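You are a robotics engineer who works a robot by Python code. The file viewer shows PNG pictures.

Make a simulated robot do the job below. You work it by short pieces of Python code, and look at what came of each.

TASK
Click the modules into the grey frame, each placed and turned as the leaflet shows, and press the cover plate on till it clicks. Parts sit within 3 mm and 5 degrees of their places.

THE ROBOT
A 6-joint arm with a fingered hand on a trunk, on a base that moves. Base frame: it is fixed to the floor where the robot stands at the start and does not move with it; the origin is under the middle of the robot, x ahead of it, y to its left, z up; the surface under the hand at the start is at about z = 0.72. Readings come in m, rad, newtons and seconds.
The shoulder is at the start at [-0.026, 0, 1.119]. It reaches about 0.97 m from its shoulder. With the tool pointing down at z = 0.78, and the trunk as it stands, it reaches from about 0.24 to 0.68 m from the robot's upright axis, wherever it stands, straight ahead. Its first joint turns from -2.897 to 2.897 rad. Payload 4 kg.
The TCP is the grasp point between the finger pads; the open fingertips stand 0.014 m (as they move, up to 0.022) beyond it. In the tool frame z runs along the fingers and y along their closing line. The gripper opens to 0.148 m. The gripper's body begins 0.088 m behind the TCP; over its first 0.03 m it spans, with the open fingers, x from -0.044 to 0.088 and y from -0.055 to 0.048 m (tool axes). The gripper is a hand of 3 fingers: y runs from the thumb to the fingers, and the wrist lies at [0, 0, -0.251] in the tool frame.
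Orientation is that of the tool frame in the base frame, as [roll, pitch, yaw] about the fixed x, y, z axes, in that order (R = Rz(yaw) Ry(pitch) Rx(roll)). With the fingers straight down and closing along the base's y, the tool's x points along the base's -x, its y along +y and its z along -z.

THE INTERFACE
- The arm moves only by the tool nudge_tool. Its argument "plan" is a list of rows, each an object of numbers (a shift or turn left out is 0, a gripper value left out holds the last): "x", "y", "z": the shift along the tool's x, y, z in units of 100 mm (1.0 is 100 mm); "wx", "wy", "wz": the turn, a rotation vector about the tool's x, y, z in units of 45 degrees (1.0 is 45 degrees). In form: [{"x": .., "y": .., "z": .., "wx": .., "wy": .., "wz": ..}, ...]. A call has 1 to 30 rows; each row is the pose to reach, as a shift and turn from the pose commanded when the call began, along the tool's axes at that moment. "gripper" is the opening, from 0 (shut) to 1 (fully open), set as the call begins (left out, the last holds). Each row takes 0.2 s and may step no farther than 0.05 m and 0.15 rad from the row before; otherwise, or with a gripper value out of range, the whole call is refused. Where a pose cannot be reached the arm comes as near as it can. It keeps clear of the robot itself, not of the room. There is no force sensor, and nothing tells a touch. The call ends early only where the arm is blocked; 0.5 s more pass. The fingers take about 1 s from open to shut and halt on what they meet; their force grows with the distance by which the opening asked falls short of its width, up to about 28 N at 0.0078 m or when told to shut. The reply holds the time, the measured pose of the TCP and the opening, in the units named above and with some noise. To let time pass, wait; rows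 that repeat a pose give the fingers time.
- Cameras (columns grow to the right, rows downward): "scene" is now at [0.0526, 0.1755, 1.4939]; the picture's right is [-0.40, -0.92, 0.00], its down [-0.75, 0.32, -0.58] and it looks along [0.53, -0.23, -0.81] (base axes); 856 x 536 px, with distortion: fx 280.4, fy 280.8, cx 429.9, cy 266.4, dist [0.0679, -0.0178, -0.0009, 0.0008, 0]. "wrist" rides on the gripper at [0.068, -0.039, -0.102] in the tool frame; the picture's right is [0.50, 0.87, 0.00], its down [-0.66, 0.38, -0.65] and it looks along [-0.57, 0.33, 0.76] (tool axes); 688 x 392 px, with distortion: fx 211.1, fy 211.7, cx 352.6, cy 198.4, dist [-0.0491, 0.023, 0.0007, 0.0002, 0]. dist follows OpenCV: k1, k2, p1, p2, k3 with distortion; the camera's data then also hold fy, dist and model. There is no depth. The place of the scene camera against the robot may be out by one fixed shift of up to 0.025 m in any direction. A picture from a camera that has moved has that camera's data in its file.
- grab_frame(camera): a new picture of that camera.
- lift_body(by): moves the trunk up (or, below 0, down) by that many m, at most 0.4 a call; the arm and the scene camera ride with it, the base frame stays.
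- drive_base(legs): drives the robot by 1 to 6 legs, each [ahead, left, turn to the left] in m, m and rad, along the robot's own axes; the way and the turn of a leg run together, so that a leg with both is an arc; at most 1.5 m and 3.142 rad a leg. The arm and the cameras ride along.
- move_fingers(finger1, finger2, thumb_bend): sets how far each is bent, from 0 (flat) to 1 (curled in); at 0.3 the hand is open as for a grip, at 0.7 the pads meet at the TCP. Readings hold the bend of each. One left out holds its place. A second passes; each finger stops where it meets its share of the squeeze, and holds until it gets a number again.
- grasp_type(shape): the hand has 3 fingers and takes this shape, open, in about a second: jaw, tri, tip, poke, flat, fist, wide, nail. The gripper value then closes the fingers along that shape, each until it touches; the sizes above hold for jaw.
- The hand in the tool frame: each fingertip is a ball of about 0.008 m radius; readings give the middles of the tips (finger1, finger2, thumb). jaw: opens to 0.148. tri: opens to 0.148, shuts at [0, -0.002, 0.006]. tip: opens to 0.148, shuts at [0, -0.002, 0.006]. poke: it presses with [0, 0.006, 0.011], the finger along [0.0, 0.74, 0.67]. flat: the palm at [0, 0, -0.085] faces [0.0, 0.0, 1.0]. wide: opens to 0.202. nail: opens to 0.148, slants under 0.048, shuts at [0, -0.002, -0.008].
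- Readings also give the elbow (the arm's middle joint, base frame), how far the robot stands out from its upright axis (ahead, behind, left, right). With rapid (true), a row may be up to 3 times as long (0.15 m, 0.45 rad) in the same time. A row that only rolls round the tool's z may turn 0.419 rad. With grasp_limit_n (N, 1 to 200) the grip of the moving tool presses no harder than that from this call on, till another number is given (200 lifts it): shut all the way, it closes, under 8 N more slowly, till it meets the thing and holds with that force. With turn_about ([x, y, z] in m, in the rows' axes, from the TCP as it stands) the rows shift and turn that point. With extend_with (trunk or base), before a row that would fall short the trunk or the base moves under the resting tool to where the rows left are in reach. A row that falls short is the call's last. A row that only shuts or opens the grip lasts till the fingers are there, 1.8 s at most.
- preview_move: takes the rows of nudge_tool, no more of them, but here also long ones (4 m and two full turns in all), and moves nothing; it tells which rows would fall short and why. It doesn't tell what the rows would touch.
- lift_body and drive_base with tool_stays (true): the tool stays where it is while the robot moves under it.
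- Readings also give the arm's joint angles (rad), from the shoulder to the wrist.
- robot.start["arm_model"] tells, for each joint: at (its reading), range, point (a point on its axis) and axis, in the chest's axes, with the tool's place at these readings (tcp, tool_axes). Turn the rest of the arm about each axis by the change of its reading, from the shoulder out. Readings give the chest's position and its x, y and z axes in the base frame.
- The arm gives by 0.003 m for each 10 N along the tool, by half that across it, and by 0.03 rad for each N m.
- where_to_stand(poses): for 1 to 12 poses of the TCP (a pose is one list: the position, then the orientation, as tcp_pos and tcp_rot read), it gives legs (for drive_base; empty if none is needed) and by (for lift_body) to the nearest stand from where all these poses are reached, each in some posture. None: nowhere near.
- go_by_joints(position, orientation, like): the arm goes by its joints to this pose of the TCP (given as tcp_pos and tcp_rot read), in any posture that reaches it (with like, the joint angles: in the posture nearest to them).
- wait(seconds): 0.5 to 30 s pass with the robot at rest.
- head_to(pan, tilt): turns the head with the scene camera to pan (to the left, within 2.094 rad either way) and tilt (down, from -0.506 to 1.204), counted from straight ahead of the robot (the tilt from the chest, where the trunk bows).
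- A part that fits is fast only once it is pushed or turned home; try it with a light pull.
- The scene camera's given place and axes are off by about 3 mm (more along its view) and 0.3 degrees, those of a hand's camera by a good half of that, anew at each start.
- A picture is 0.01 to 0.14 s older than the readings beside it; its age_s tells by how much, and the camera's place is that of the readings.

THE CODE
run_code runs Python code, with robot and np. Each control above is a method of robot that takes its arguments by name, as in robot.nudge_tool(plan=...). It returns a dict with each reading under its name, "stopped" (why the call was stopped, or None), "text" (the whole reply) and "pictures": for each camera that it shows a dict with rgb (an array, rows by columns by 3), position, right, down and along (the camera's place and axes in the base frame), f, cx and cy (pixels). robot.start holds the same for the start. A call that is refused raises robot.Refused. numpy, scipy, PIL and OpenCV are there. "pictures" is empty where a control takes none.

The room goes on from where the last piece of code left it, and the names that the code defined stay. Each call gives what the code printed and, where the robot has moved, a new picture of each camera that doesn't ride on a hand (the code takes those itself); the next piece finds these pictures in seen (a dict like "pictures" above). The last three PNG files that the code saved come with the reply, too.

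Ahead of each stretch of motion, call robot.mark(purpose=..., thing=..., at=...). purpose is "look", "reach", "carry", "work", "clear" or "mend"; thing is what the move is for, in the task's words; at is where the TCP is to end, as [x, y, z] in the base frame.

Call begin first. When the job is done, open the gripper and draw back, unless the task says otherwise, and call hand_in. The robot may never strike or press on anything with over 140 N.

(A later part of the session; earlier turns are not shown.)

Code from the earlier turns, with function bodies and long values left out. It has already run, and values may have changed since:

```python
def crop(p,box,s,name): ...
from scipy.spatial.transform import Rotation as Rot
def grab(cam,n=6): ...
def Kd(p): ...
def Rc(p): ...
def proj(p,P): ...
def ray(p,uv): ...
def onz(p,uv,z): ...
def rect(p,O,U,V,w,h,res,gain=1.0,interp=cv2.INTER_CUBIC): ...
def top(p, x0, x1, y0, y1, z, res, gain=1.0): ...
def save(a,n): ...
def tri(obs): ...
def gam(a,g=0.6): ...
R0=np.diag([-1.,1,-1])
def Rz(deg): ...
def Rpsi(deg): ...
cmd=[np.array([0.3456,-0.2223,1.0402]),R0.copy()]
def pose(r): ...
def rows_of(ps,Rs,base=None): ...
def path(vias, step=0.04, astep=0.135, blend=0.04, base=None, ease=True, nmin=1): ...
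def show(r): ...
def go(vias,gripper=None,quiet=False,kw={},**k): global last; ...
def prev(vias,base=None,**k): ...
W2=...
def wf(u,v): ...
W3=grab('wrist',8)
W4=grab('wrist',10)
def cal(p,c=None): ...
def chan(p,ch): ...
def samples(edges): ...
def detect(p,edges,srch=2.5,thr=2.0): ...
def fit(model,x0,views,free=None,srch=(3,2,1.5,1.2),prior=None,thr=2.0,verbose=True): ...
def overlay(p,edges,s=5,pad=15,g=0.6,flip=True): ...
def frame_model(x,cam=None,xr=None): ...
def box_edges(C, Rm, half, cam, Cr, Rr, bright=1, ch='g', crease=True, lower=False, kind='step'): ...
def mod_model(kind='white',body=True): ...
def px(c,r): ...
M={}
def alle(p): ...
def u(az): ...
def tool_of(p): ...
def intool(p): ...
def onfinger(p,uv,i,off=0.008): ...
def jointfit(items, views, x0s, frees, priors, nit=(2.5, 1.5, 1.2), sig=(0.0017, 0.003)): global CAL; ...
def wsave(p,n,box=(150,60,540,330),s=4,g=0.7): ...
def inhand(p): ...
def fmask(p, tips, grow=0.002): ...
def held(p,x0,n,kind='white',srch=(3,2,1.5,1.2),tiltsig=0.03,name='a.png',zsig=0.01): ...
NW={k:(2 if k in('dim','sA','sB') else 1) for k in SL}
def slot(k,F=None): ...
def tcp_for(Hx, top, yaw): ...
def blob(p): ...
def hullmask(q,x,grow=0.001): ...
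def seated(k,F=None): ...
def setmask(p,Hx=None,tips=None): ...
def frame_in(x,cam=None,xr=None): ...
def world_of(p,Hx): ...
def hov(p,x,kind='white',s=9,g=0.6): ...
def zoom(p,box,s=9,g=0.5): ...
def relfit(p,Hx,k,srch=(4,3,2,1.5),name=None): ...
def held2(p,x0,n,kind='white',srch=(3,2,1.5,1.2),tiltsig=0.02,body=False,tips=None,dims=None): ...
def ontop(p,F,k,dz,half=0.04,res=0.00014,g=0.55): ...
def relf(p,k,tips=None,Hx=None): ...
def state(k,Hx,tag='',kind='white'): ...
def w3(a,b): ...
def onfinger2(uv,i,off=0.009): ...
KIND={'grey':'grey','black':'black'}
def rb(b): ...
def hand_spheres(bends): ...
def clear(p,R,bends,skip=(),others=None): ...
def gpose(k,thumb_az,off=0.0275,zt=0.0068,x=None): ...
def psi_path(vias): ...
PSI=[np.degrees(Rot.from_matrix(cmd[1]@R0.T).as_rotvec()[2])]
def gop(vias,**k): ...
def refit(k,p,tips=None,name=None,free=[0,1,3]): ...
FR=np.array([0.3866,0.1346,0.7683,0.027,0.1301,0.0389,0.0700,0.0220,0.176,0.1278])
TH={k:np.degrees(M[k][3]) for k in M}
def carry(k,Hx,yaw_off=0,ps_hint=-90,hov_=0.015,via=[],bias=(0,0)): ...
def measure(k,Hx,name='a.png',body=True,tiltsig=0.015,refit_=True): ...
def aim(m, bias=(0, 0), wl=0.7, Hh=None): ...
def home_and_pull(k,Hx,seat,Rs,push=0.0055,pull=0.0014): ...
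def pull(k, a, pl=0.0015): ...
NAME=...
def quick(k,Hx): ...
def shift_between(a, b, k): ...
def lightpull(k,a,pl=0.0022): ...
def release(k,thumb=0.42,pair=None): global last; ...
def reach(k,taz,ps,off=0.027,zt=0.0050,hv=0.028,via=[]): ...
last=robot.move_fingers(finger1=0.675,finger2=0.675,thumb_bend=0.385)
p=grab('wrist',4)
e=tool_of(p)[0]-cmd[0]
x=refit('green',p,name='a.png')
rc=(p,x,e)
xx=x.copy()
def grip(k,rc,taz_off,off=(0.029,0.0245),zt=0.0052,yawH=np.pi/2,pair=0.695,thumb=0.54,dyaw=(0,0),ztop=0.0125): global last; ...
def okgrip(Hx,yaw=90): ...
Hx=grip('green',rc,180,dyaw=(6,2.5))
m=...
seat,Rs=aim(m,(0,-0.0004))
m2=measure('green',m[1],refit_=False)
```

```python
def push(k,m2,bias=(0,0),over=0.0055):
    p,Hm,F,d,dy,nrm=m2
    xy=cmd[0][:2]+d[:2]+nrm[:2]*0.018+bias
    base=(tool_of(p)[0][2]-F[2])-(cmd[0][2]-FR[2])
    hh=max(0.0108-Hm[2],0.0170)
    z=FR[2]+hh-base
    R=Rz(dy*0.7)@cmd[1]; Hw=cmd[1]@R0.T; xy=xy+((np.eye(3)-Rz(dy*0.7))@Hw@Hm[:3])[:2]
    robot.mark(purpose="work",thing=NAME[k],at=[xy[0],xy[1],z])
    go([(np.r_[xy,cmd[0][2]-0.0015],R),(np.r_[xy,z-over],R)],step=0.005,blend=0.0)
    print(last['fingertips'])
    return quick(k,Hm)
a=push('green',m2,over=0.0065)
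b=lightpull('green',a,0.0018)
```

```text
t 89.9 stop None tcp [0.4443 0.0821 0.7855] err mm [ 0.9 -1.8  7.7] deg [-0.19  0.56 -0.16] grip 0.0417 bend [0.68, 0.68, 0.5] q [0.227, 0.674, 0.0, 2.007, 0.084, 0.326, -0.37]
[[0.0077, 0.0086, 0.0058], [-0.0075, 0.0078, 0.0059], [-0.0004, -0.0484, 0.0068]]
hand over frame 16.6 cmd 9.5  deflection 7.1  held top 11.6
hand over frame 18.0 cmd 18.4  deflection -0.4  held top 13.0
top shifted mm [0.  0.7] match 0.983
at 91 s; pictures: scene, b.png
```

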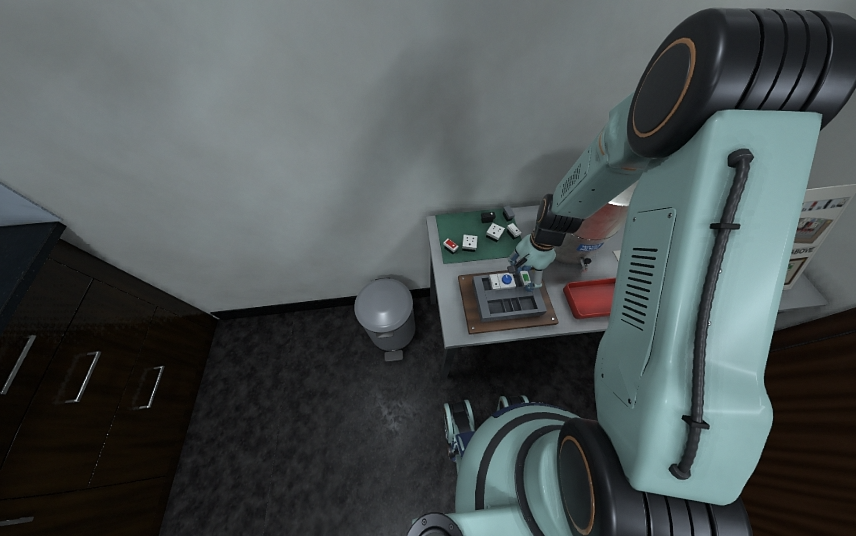

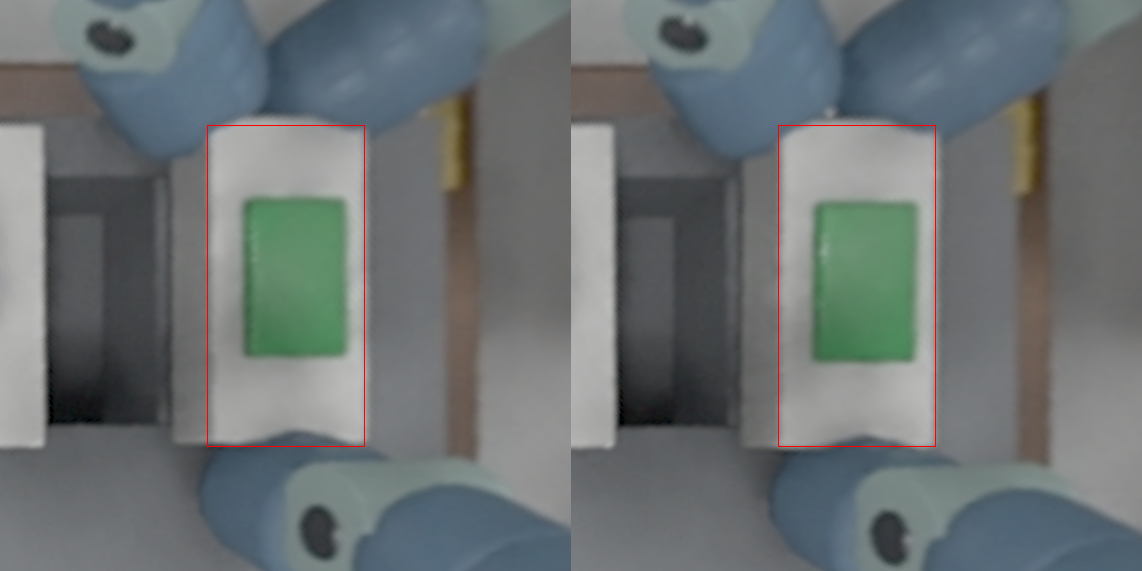

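```python
robot.mark(purpose="work",thing=NAME['green'],at=list(cmd[0]))
last=robot.move_fingers(finger1=0.655,finger2=0.655,thumb_bend=0.44)
go([(cmd[0]+[0,0,0.0016],cmd[1])],quiet=True)
c0=quick('green',a[1])
last=robot.move_fingers(finger1=0.695,finger2=0.695,thumb_bend=0.54); print(last['fingertips'])
mm=measure('green',np.r_[a[1][:2],-0.007,a[1][3:]],body=False,tiltsig=0.005)
```

```text
hand over frame 20.5 cmd 20.0  deflection 0.5  held top 15.5
[[0.0127, 0.0093, 0.0086], [-0.0132, 0.0085, 0.008], [-0.0006, -0.0457, 0.0073]]
n 49 med res px 0.099
held mm [  1.5 -18.2 -10.4] yaw 87.5 tilt [-1.2  1.1]
n 62 med res px 0.118
frame [0.3873 0.1341 0.7679] [1.31 0.3  0.1 ] seat - module mm [-1.1  0.6  0.6] dyaw 0.0
top err [-1.1  0.6  0.2] bottom err [-0.8  1.5] lean deg [0.5 1.7] hand over frame 22.0 cmd 20.0
at 94 s; pictures: scene, a.png
```

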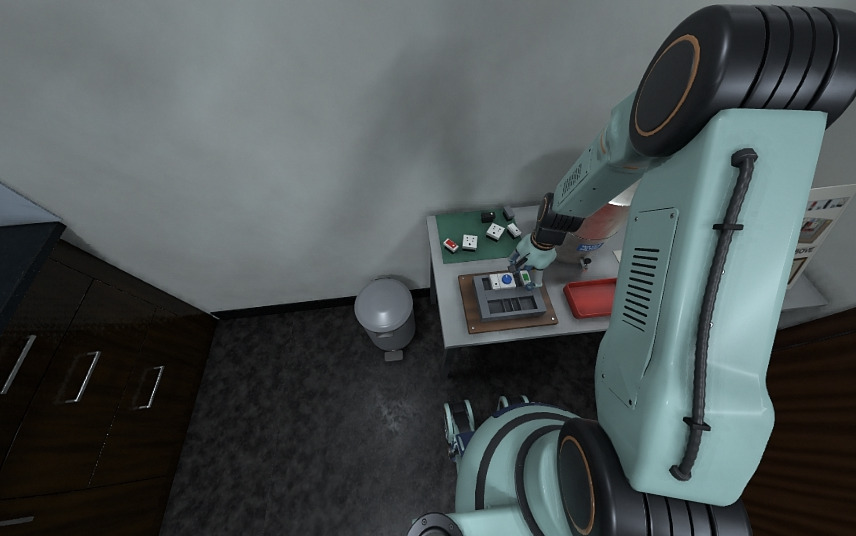

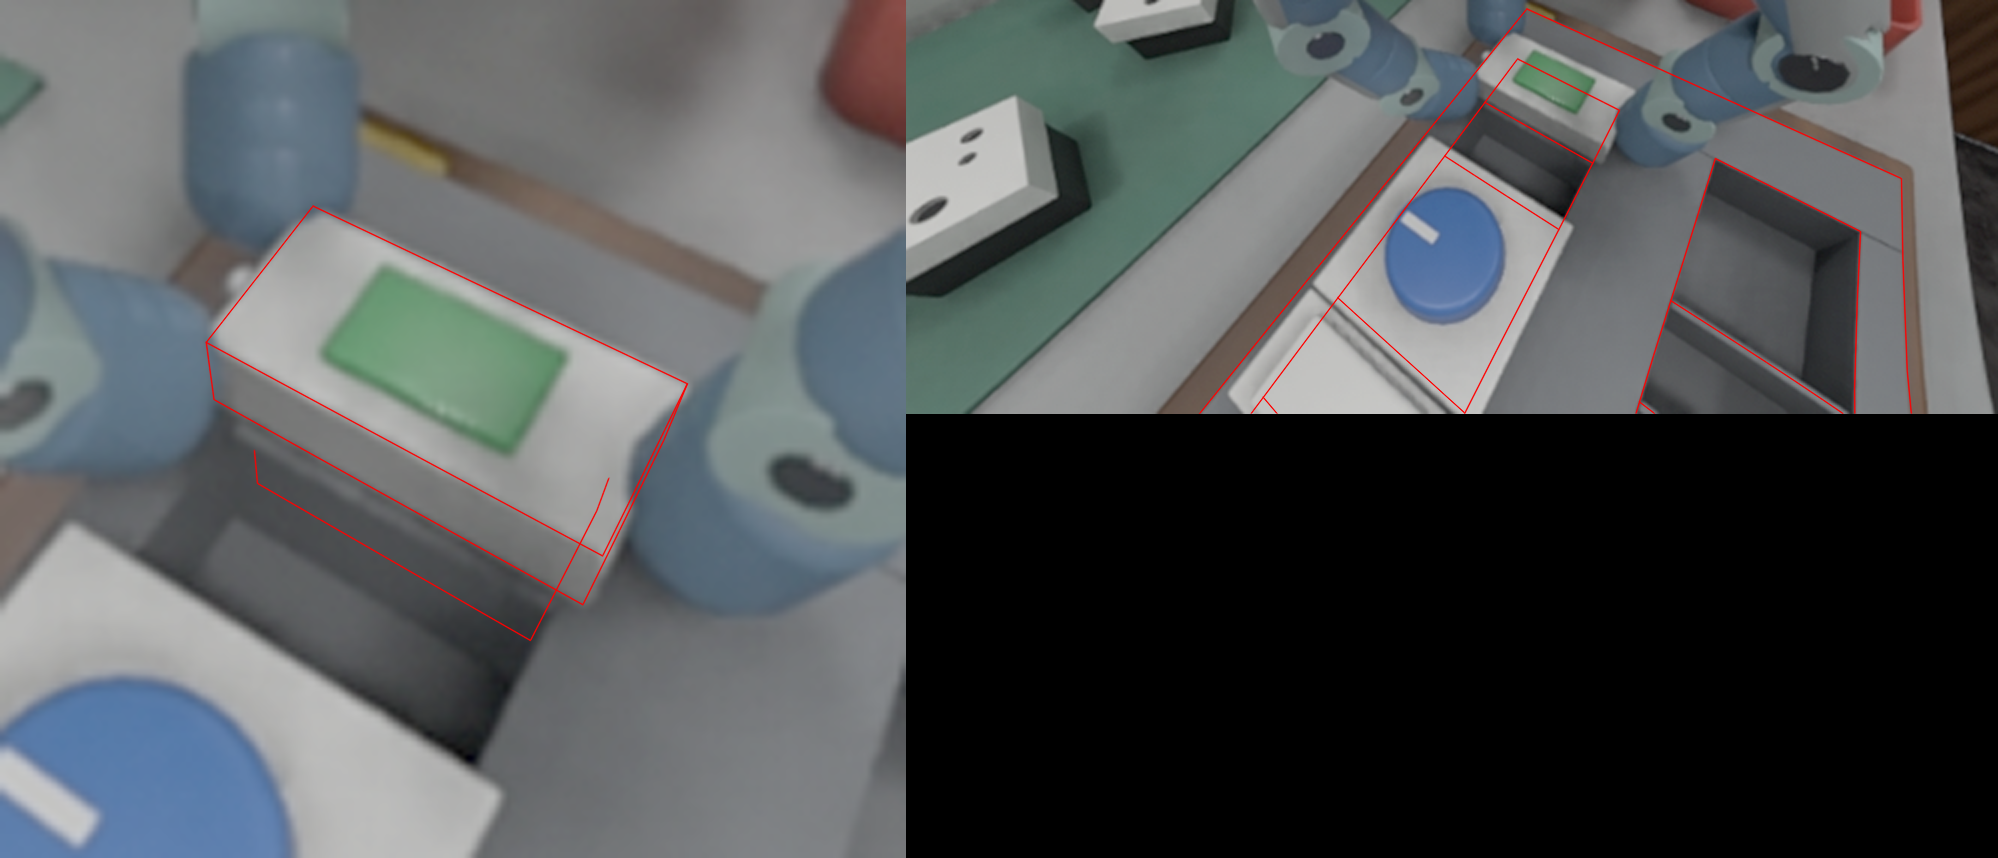

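```python
go([(cmd[0]-[0,0,0.0045],cmd[1])],step=0.002,quiet=True); print(last['fingertips'])
a2=quick('green',mm[1])
b2=lightpull('green',a2,0.0020)
save(np.vstack([np.hstack([ontop(x[0],x[2],'green',0.0118) for x in r]) for r in((a,b,c0),(mm,a2,b2))]),'b.png')
```

```text
[[0.0132, 0.0074, 0.0073], [-0.0129, 0.0084, 0.0088], [0.0001, -0.047, 0.0065]]
hand over frame 19.7 cmd 15.5  deflection 4.2  held top 9.3
hand over frame 21.0 cmd 21.7  deflection -0.7  held top 10.6
top shifted mm [0. 0.] match 0.991
at 96 s; pictures: scene, b.png
```

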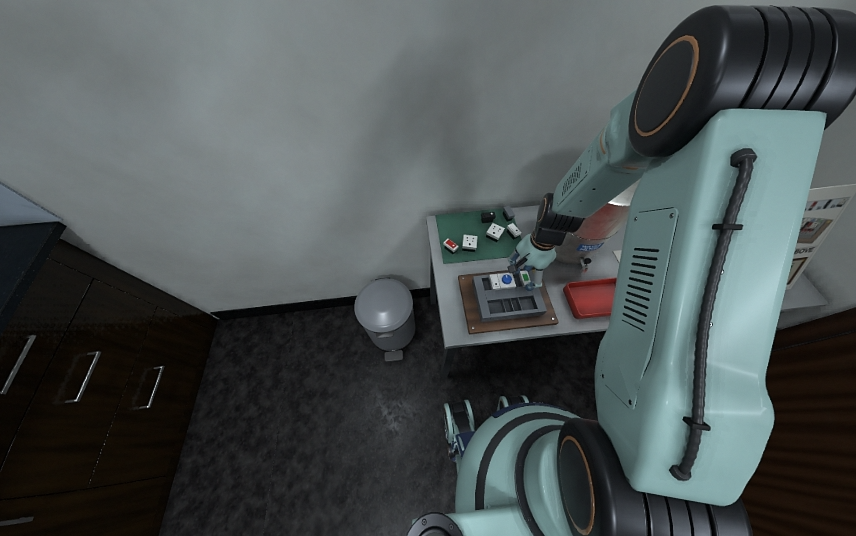

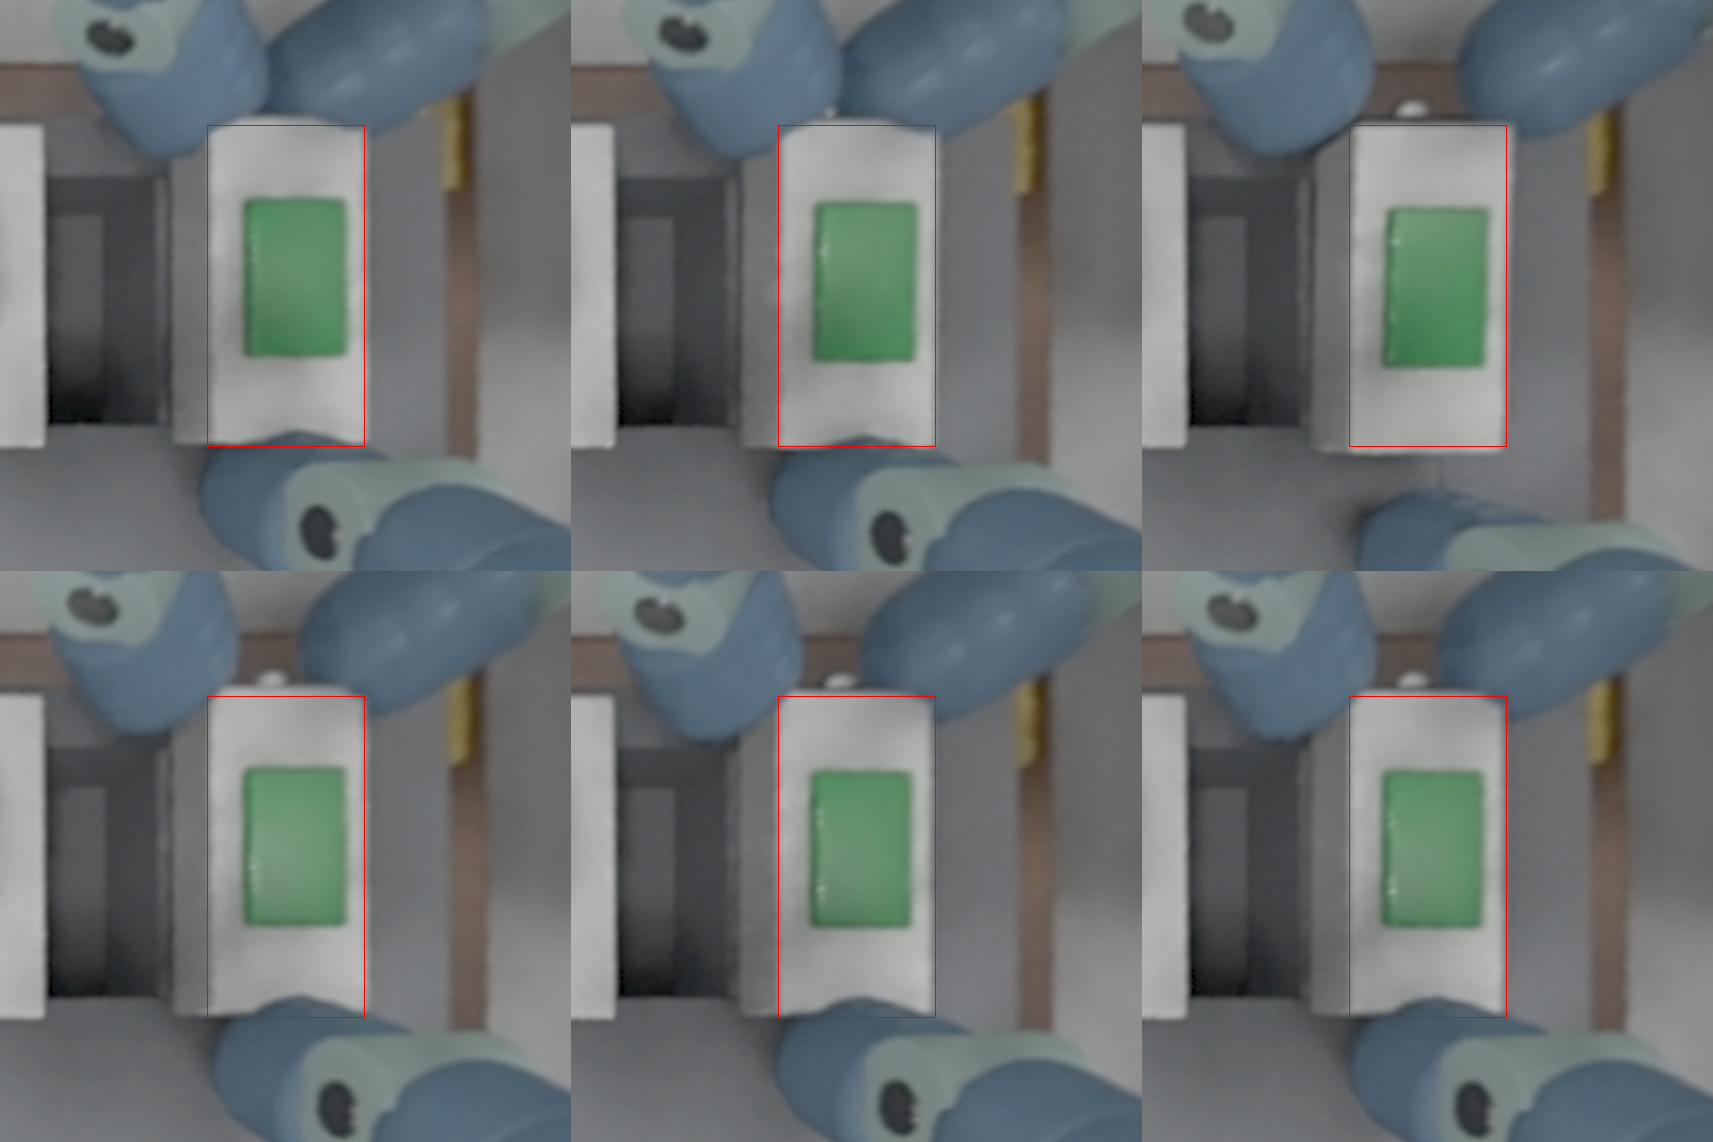

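```python
release('green',0.385,0.675)
k='w2'
for dy in(0,3,6): print(dy,clear(*gpose(k,TH[k]+180+dy,0.029,0.0066),(0.675,0.675,0.39)))
rc=reach(k,TH[k]+180+3,TH[k]-90+3,off=0.029,zt=0.0066)
wsave(rc[0],'b.png',(0,0,688,392),2)
```

```text
[0.66, 0.69, 0.39] [[0.012, 0.0084, 0.0068], [-0.0075, 0.0076, 0.005], [0.0002, -0.071, 0.0066]]
0 {'grey': np.float64(-0.2), 'w2': np.float64(4.5), 'sB': np.float64(6.5), 'black': np.float64(21.9)}
3 {'grey': np.float64(-0.7), 'w2': np.float64(4.1), 'sB': np.float64(4.5), 'black': np.float64(23.5)}
6 {'grey': np.float64(-1.0), 'sB': np.float64(2.6), 'w2': np.float64(3.9)}
t 99.2 stop None tcp [0.6421 0.0722 0.7876] err mm [ 2.   0.7 -0.7] deg [-0.07  0.01  0.1 ] grip 0.0617 bend [0.67, 0.67, 0.39] q [0.176, 1.004, 0.0, 1.159, 0.03, 0.843, -0.653]
n 66 med res px 0.107
w2 moved mm [-0.7 -0.1  0. ] deg 0.2
hand err [ 0.2 -0.4  0.2]
at 99 s; pictures: scene, a.png, b.png
```

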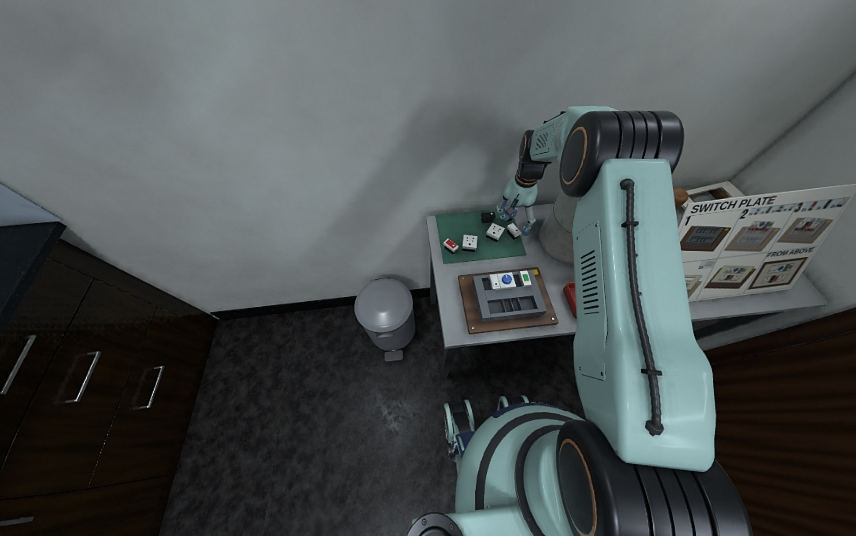

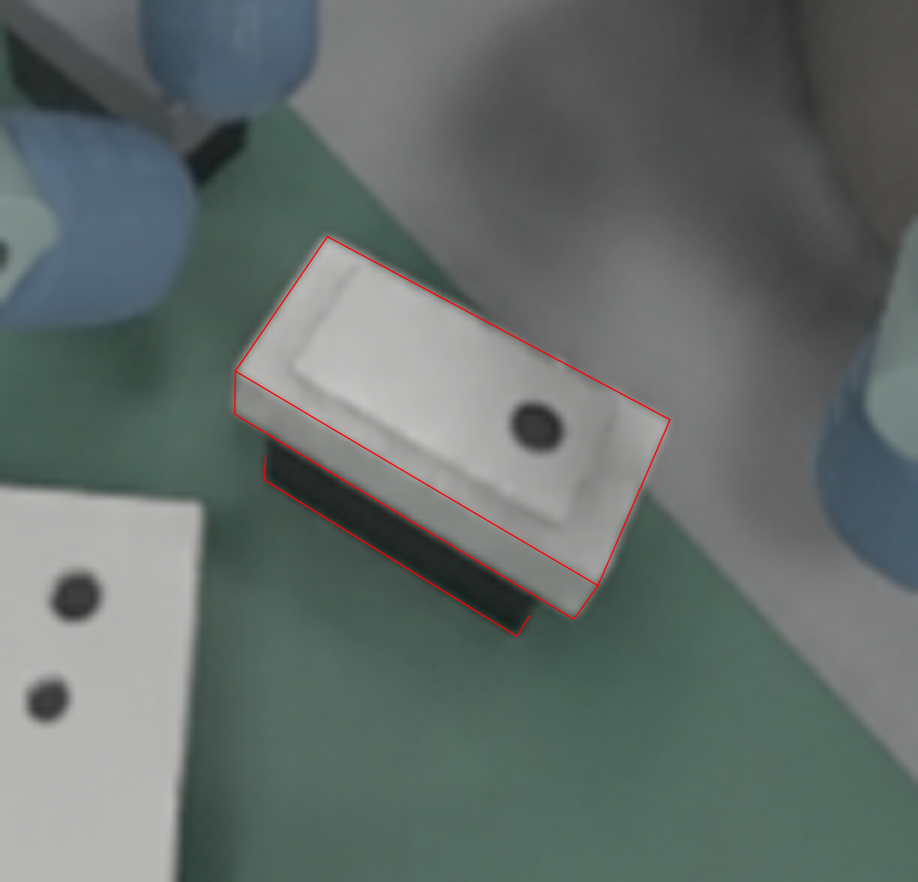

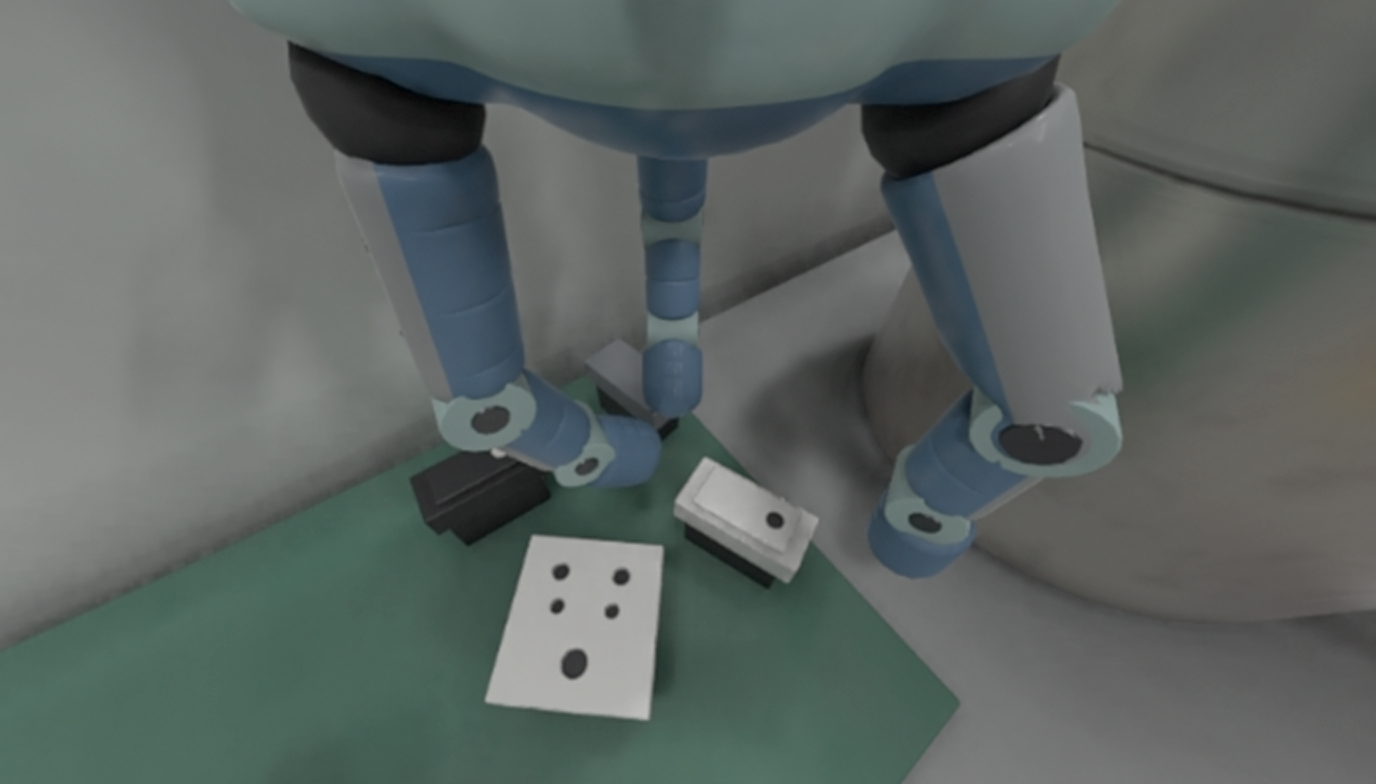

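```python
def grip(k,rc,taz_off,off=(0.029,0.028,0.0245),zt=0.0066,yawH=np.pi/2,pair=0.695,thumb=0.54,dyaw=(0,0),yH=-0.021):
    global last
    p,x,e=rc; x=x.copy(); x[:2]-=e[:2]; x[2]=0.7537
    taz=np.degrees(x[3])+taz_off; ps=(taz+90-PSI[0]+180)%360-180+PSI[0]
    g0,R=gpose(k,taz+dyaw[0],off[0],zt,x); g1,R=gpose(k,taz+dyaw[0],off[1],zt,x); g2,_=gpose(k,taz+dyaw[1],off[2],zt,x)
    r=gop([(g0+[0,0,0.015],ps+dyaw[0]),(g1+[0,0,0.003],ps+dyaw[0]),(g2,ps+dyaw[1])],step=0.008,blend=0.0)
    if r['tcp_pos'][2]-cmd[0][2]>0.0035: print('blocked high'); return None
    last=robot.move_fingers(finger1=pair,finger2=pair,thumb_bend=thumb); print(last['bend'],last['fingertips'])
    p=grab('wrist',4); kind=KIND.get(k,'white')
    Hx=held2(p,[0,yH,-0.0065,yawH],NW[k],kind,body=True,srch=(5,3,2,1.5,1.2),tiltsig=0.01)
    save(hov(p,Hx,kind,s=7,g=0.5),'b.png'); return Hx
print(clear(*[a_+b_ for a_,b_ in zip(gpose(k,TH[k]+180,0.0275,0.0066),([0,0,0.003],0))],(0.675,0.675,0.39)),clear(*gpose(k,TH[k]+180,0.024,0.0066),(0.675,0.675,0.39)))
Hx=grip(k,rc,180,off=(0.028,0.0275,0.024))
if okgrip(Hx):
    robot.mark(purpose="carry",thing=NAME[k],at=list(slot(k)+[0.021,0,0.019]))
    carry(k,Hx,hov_=0.017,bias=(0.001,0.002))
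    m=measure(k,Hx)
```

```text
{'grey': np.float64(2.9), 'w2': np.float64(3.0), 'sB': np.float64(7.6), 'black': np.float64(24.5)} {'w2': np.float64(-0.5), 'grey': np.float64(3.5), 'sB': np.float64(4.6)}
t 100.5 stop None tcp [0.6351 0.0681 0.7613] err mm [-0.1 -0.3  1. ] deg [-0.12 -0.01  0.19] grip 0.0617 bend [0.67, 0.67, 0.39] q [0.183, 1.045, 0.0, 1.164, 0.033, 0.796, -0.616]
[0.67, 0.68, 0.51] [[0.0086, 0.0077, 0.0073], [-0.0085, 0.0082, 0.0082], [-0.0006, -0.0471, 0.0066]]
n 62 med res px 0.189
held mm [  0.  -19.8  -7.8] yaw 90.9 tilt [-0.1  1.6]
t 104.2 stop None tcp [0.4393 0.1926 0.8239] err mm [-1.6 -0.2  0. ] deg [ 0.17 -0.09 -0.09] grip 0.0412 bend [0.68, 0.68, 0.51] q [-0.016, 0.55, 0.0, 2.084, 0.002, 0.368, 0.003]
n 61 med res px 0.114
held mm [  0.5 -20.1  -8.4] yaw 90.5 tilt [-0.2  1.6]
n 98 med res px 0.099
frame [0.3872 0.1359 0.7687] [ 1.59 -0.04 -0.03] seat - module mm [  1.2   0.  -36.5] dyaw 0.6
top err [  1.2   0.  -36.5] bottom err [ 2.1 -0. ] lean deg [ 1.6 -0.1] hand over frame 56.9 cmd 55.6
at 104 s; pictures: scene, b.png, a.png
```

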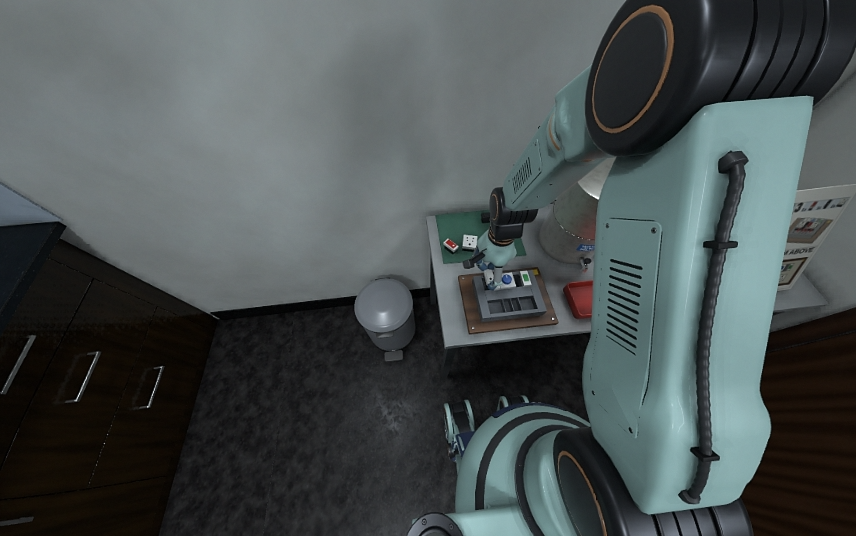

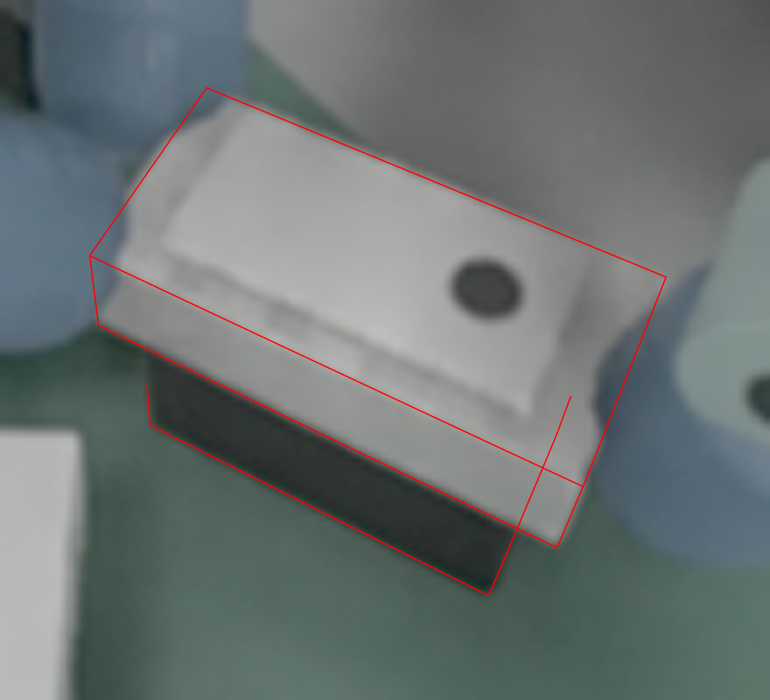

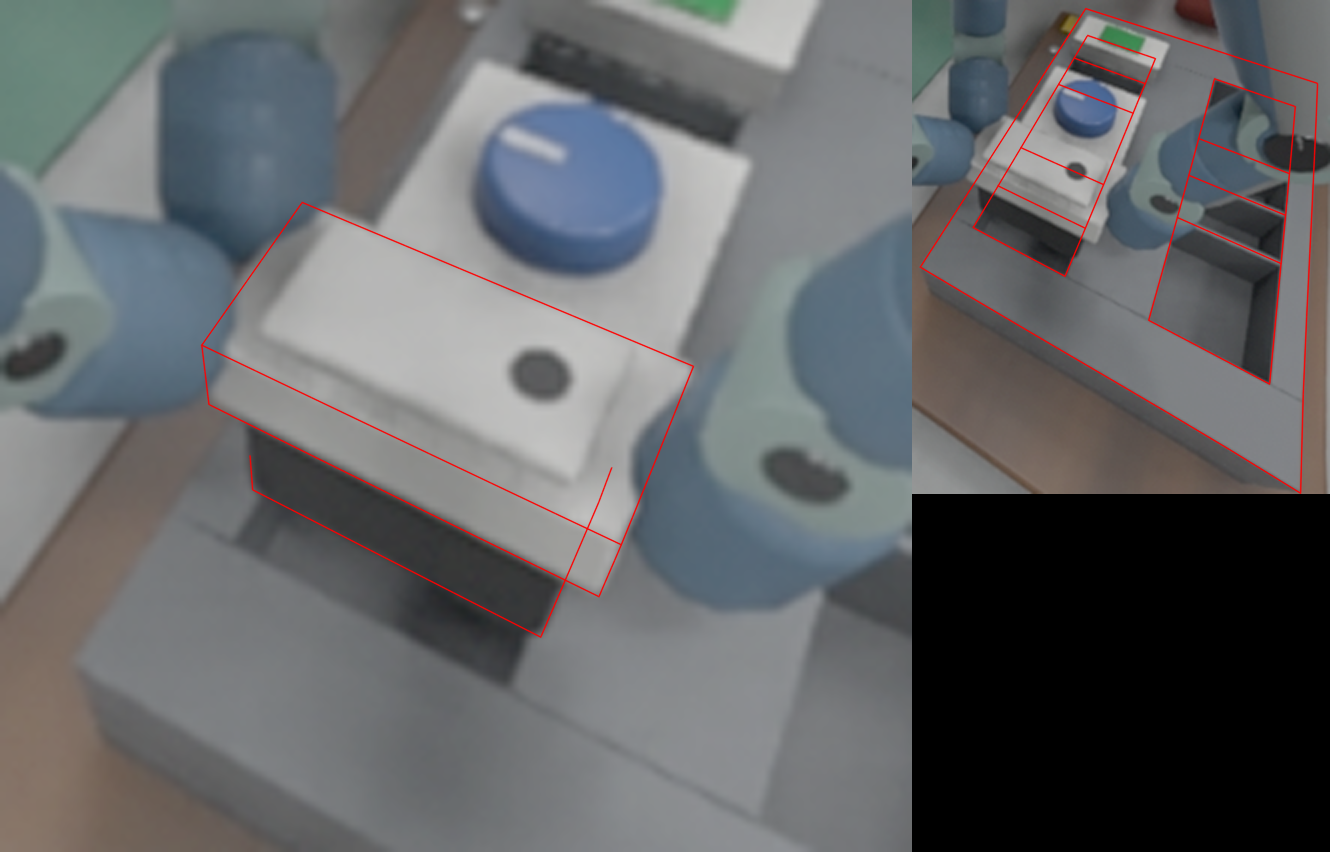

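```python
def debias(m):
    p,Hm,F,d,dy,nrm=m; Hm=Hm.copy(); Hm[11]-=np.radians(1.2)
    Hw=tool_of(p)[1]@R0.T; n=Rot.from_rotvec([F[10],F[11],0]).as_matrix().T@(Hw@Rot.from_euler('xyz',[Hm[10],Hm[11],Hm[3]]).as_matrix())[:,2]
    return p,Hm,F,d,dy,n
def insert(k,m,bias=(0,0),over=0.0055,deb=True,tol=0.0011):
    if deb: m=debias(m)
    seat,Rs=aim(m,bias,wl=0.5)
    go([(seat+[0,0,0.030],Rs),(seat+[0,0,0.0215],Rs)],step=0.006,blend=0.002,quiet=True)
    m2=measure(k,m[1],refit_=False)
    if np.abs(m2[3][:2]+bias).max()>tol: print('off, stop'); return m2,None,None
    a=push(k,m2,bias,over)
    if a[3]+m[1][2]>0.0125: print('not down'); return m2,a,None
    return m2,a,lightpull(k,a,0.0020)
m2,a,b=insert('w2',m,(0,0.0002))
```

```text
n 84 med res px 0.107
frame [0.3876 0.1357 0.7694] [ 1.58 -0.08 -0.12] seat - module mm [ -0.7  -0.5 -20.5] dyaw 0.0
top err [ -0.7  -0.5 -20.5] bottom err [-0.4 -0.6] lean deg [ 0.4 -0.1] hand over frame 40.9 cmd 40.4
t 107.2 stop None tcp [0.4415 0.1919 0.785 ] err mm [-0.1 -0.9  3.5] deg [ 0.19  0.07 -0.05] grip 0.0409 bend [0.69, 0.68, 0.5] q [-0.014, 0.651, 0.0, 2.059, -0.002, 0.29, -0.003]
[[0.0077, 0.0079, 0.0052], [-0.0082, 0.0069, 0.0052], [0.0002, -0.0487, 0.0062]]
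hand over frame 17.8 cmd 13.2  deflection 4.6  held top 9.3
hand over frame 18.9 cmd 19.8  deflection -0.9  held top 10.4
top shifted mm [0.   0.14] match 0.989
at 108 s; pictures: scene, a.png, b.png
```

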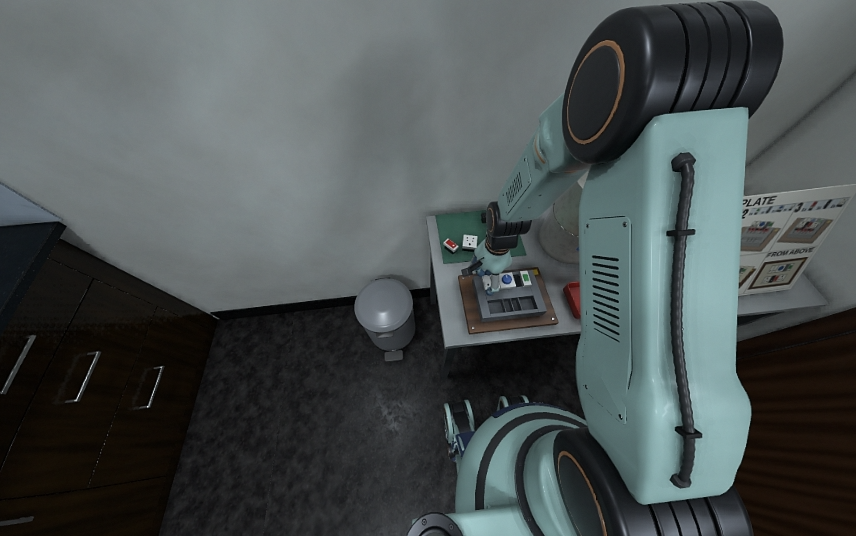

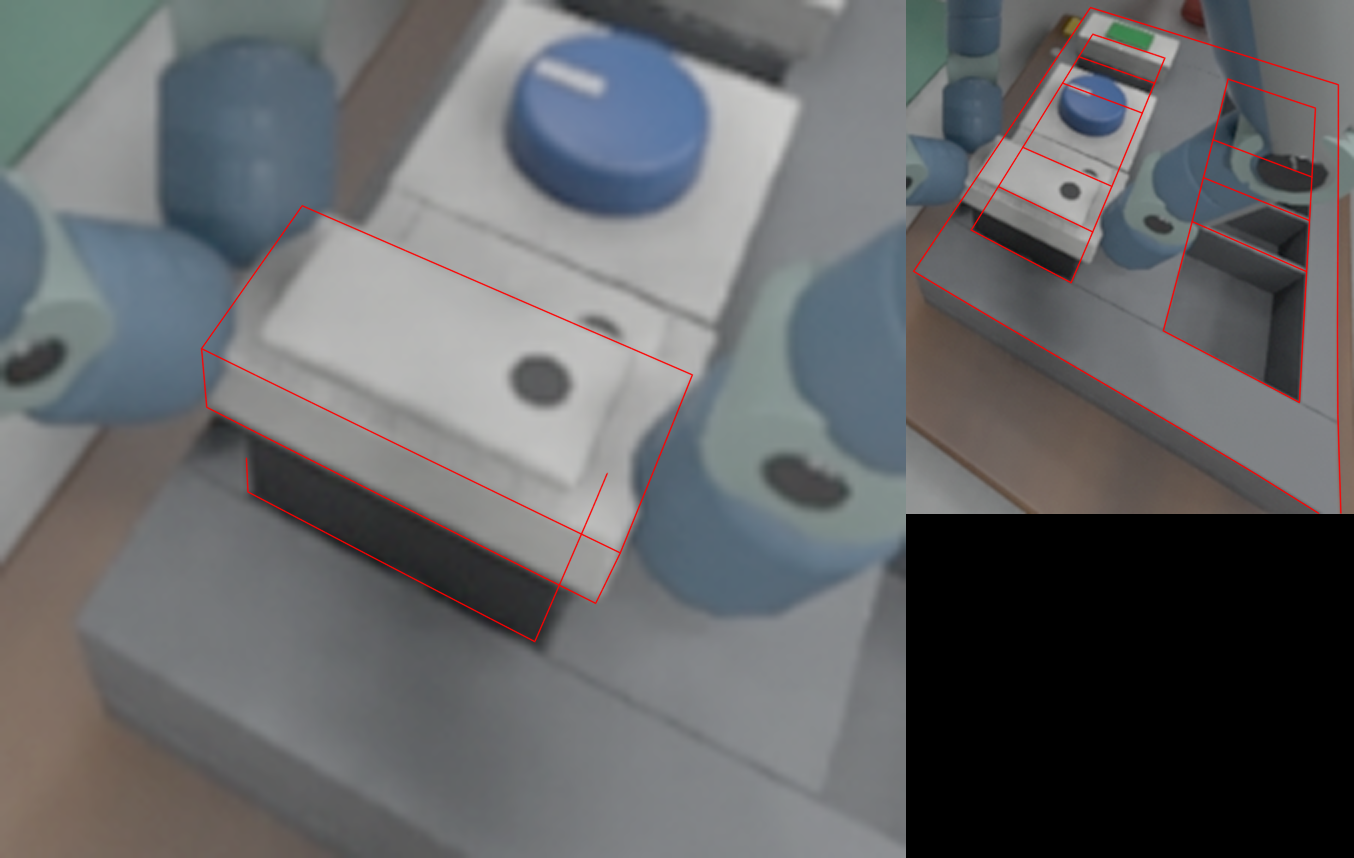

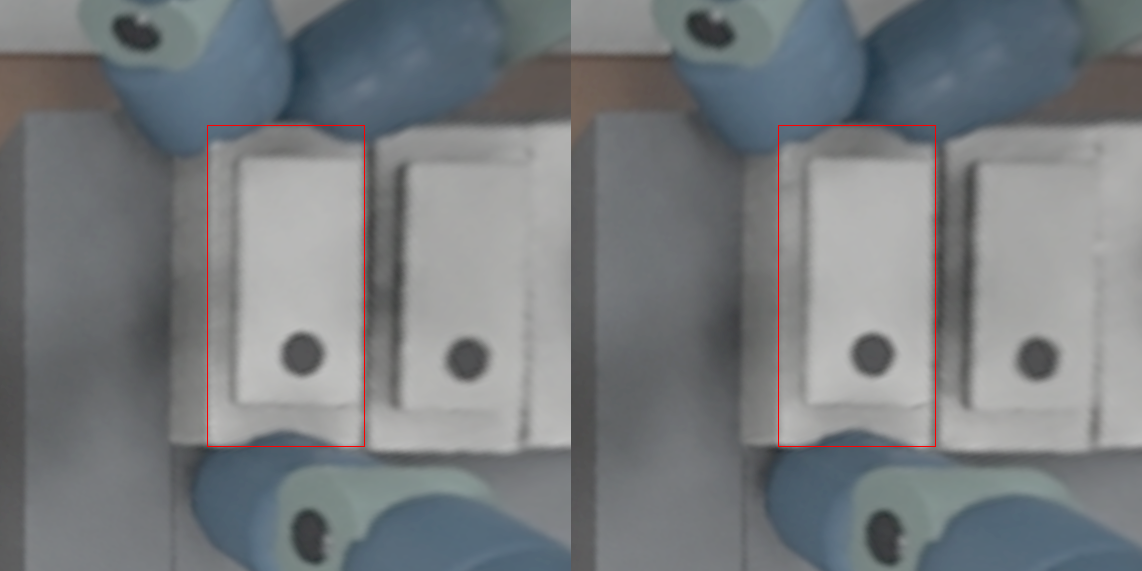

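```python
def plane_of(p,uvs):
    v=ray(p,uvs); az=np.arctan2(v[:,1],v[:,0]); return p['position'][:2],az
L=[]
for nm,p,uvs in(('W2',cal(W2),[wf(787,310),wf(810,210),wf(832,120)]),('W3',cal(W3),[wf(1150,282),wf(1260,185),wf(1365,92)])):
    o,az=plane_of(p,uvs); print(nm,o,np.degrees(az)); L.append((o,az.mean()))
A=np.array([[np.sin(a_),-np.cos(a_)] for o,a_ in L]); print('corner',np.linalg.solve(A,[A[i]@L[i][0] for i in range(2)]))
save(gam(top(cal(W4),0.55,0.95,0.5,1.5,0.0,0.0008),0.4),'a.png')
save(np.hstack([zoom(W2,(250,200,340,350),6,0.7),zoom(W3,(0,220,150,370),6,0.7)]),'b.png')
```

```text
W2 [ 0.42540817 -0.28606358] [-53.9580957  -53.63087755 -53.58217169]
W3 [0.3402263  0.09693445] [-63.76839532 -63.78995814 -63.42128976]
corner [ 0.74635649 -0.72336102]
at 108 s; pictures: a.png, b.png
```

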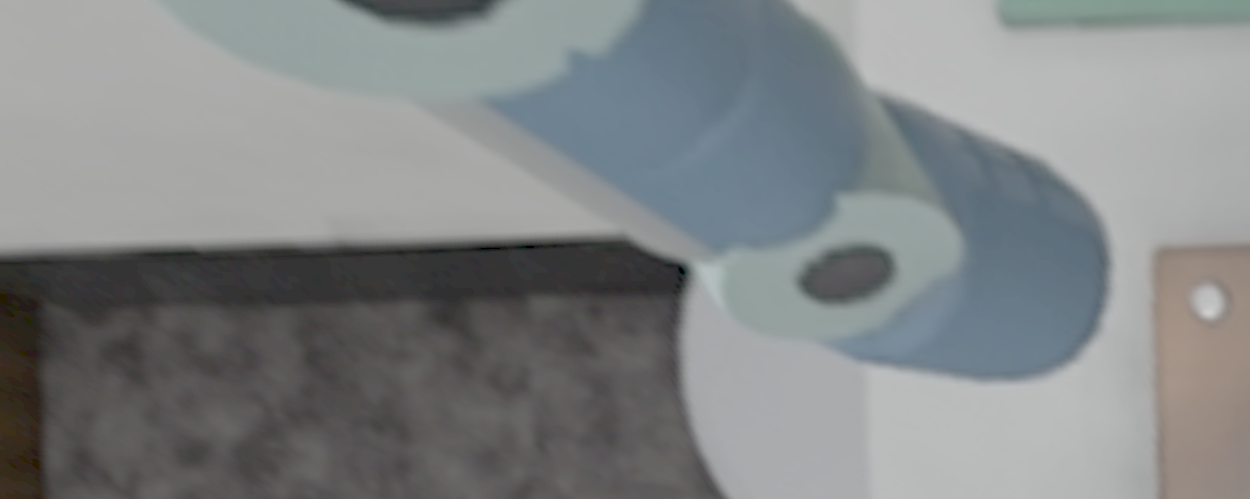

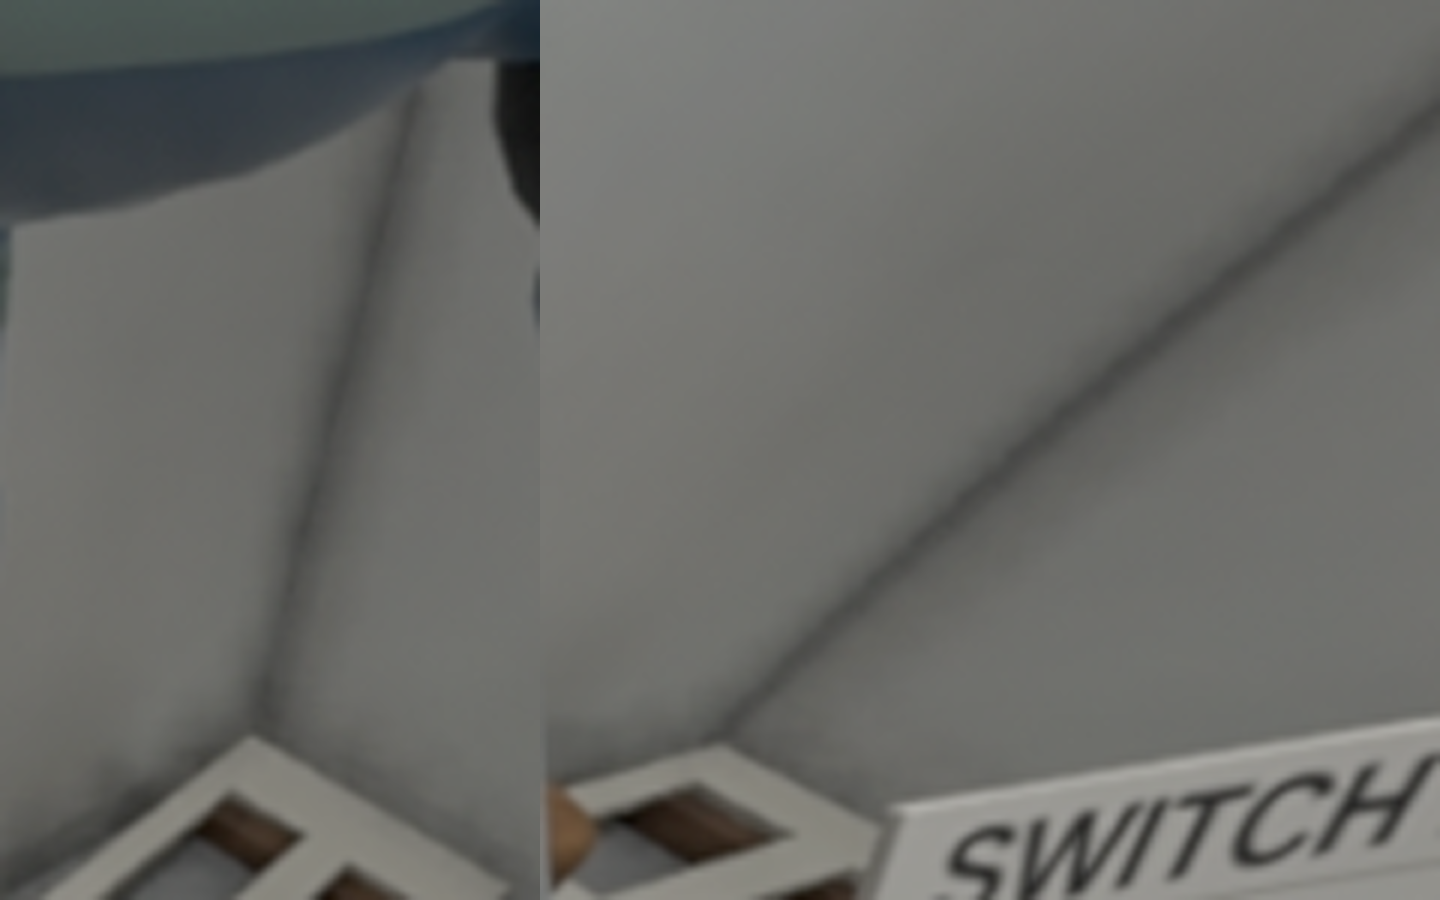

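```python
WALL=0.738
_hs=hand_spheres
def hand_spheres(b):
    S=_hs(b); return np.vstack([S,[[.082,-.047,-.118,.022]]])
k='grey'; Bg=(0.675,0.675,0.35)
for dy in(0,-4): print(dy,clear(*gpose(k,TH[k]+dy,0.038,0.0064),Bg,['w2']))
psg=TH[k]+90-360-3
g,_=gpose(k,TH[k]-3,0.038,0.0064)
PSI[0]=Rot.from_matrix(cmd[1]@R0.T).as_euler('xyz',degrees=True)[2]
vg=[(cmd[0]+[0.002,0,0.006],PSI[0]),(cmd[0]+[0.002,0,0.036],PSI[0]),(np.array([0.575,0.115,0.82]),-225),(np.array([g[0]-0.012,g[1]+0.008,0.805]),psg),(g+[0,0,0.028],psg)]
ps_,Rs_=path(psi_path(vg),astep=0.143,blend=0.02)
worst={}
for p_,R_ in zip(ps_[3:],Rs_[3:]):
    for kk,v in clear(p_,R_,Bg,['w2']).items(): worst[kk]=min(worst.get(kk,99),v)
print(len(ps_),worst)
r=prev(psi_path(vg+[(g,psg),(g+[0,0,0.07],psg),(slot('grey')+[-0.02,0,0.06],-268.5),(slot('grey')+[-0.02,0,0.012],-268.5)]))
```

```text
0 {'wall': np.float64(-0.8), 'grey': np.float64(4.1), 'sB': np.float64(14.1)}
-4 {'wall': np.float64(1.2), 'grey': np.float64(4.0), 'sB': np.float64(12.1)}
24 {'wall': np.float64(1.3), 'grey': np.float64(18.8)}
35 every row is in reach
fingertips at the last pose, as now bent (base frame): [[0.395, 0.095, 0.775], [0.394, 0.11, 0.775], [0.451, 0.104, 0.774]]
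at 108 s; pictures: scene
```

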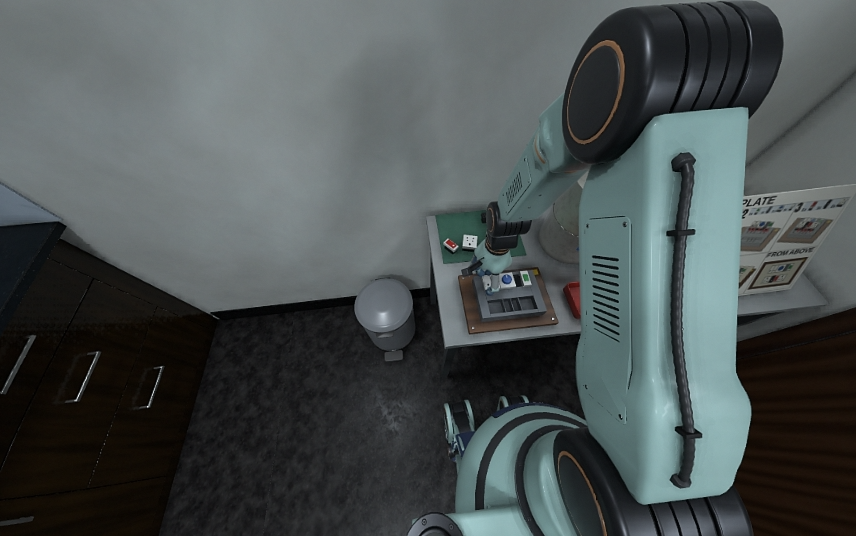

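```python
release('w2',0.355,0.668)
robot.mark(purpose="reach",thing=NAME['grey'],at=list(g))
vg=[(cmd[0]+[0.003,0,0.003],PSI[0]),(cmd[0]+[0.003,0,0.036],PSI[0]),(np.array([0.575,0.115,0.82]),-225),(np.array([g[0]-0.016,g[1]+0.008,0.803]),psg),(g+[-0.007,0,0.026],psg)]
gop(vg,blend=0.02); print(last['fingertips'])
p=grab('wrist',4); x=refit('grey',p,name='a.png'); e=tool_of(p)[0]-cmd[0]; print(e); rc=(p,x,e)
wsave(p,'b.png',(0,0,688,392),2)
S=grab('scene',4); crop(S,(460,130,600,270),7,'c.png')
```

```text
[0.66, 0.66, 0.38] [[0.0118, 0.0092, 0.0064], [-0.013, 0.0095, 0.0061], [0.0004, -0.0725, 0.0063]]
t 114.8 stop None tcp [0.6461 0.0515 0.7875] err mm [ 0.6 -0.2  1.4] deg [ 0.24 -0.05  0.11] grip 0.0709 bend [0.66, 0.66, 0.35] q [0.208, 1.033, 0.0, 1.103, 0.042, 0.869, 2.738]
[[0.0147, 0.0075, 0.0058], [-0.0126, 0.0076, 0.0061], [0.0002, -0.0765, 0.0062]]
n 64 med res px 0.126
grey moved mm [-0.1  0.7  0. ] deg 0.0
[0.00035059 0.00053786 0.00187622]
at 115 s; pictures: scene, a.png, b.png, c.png
```

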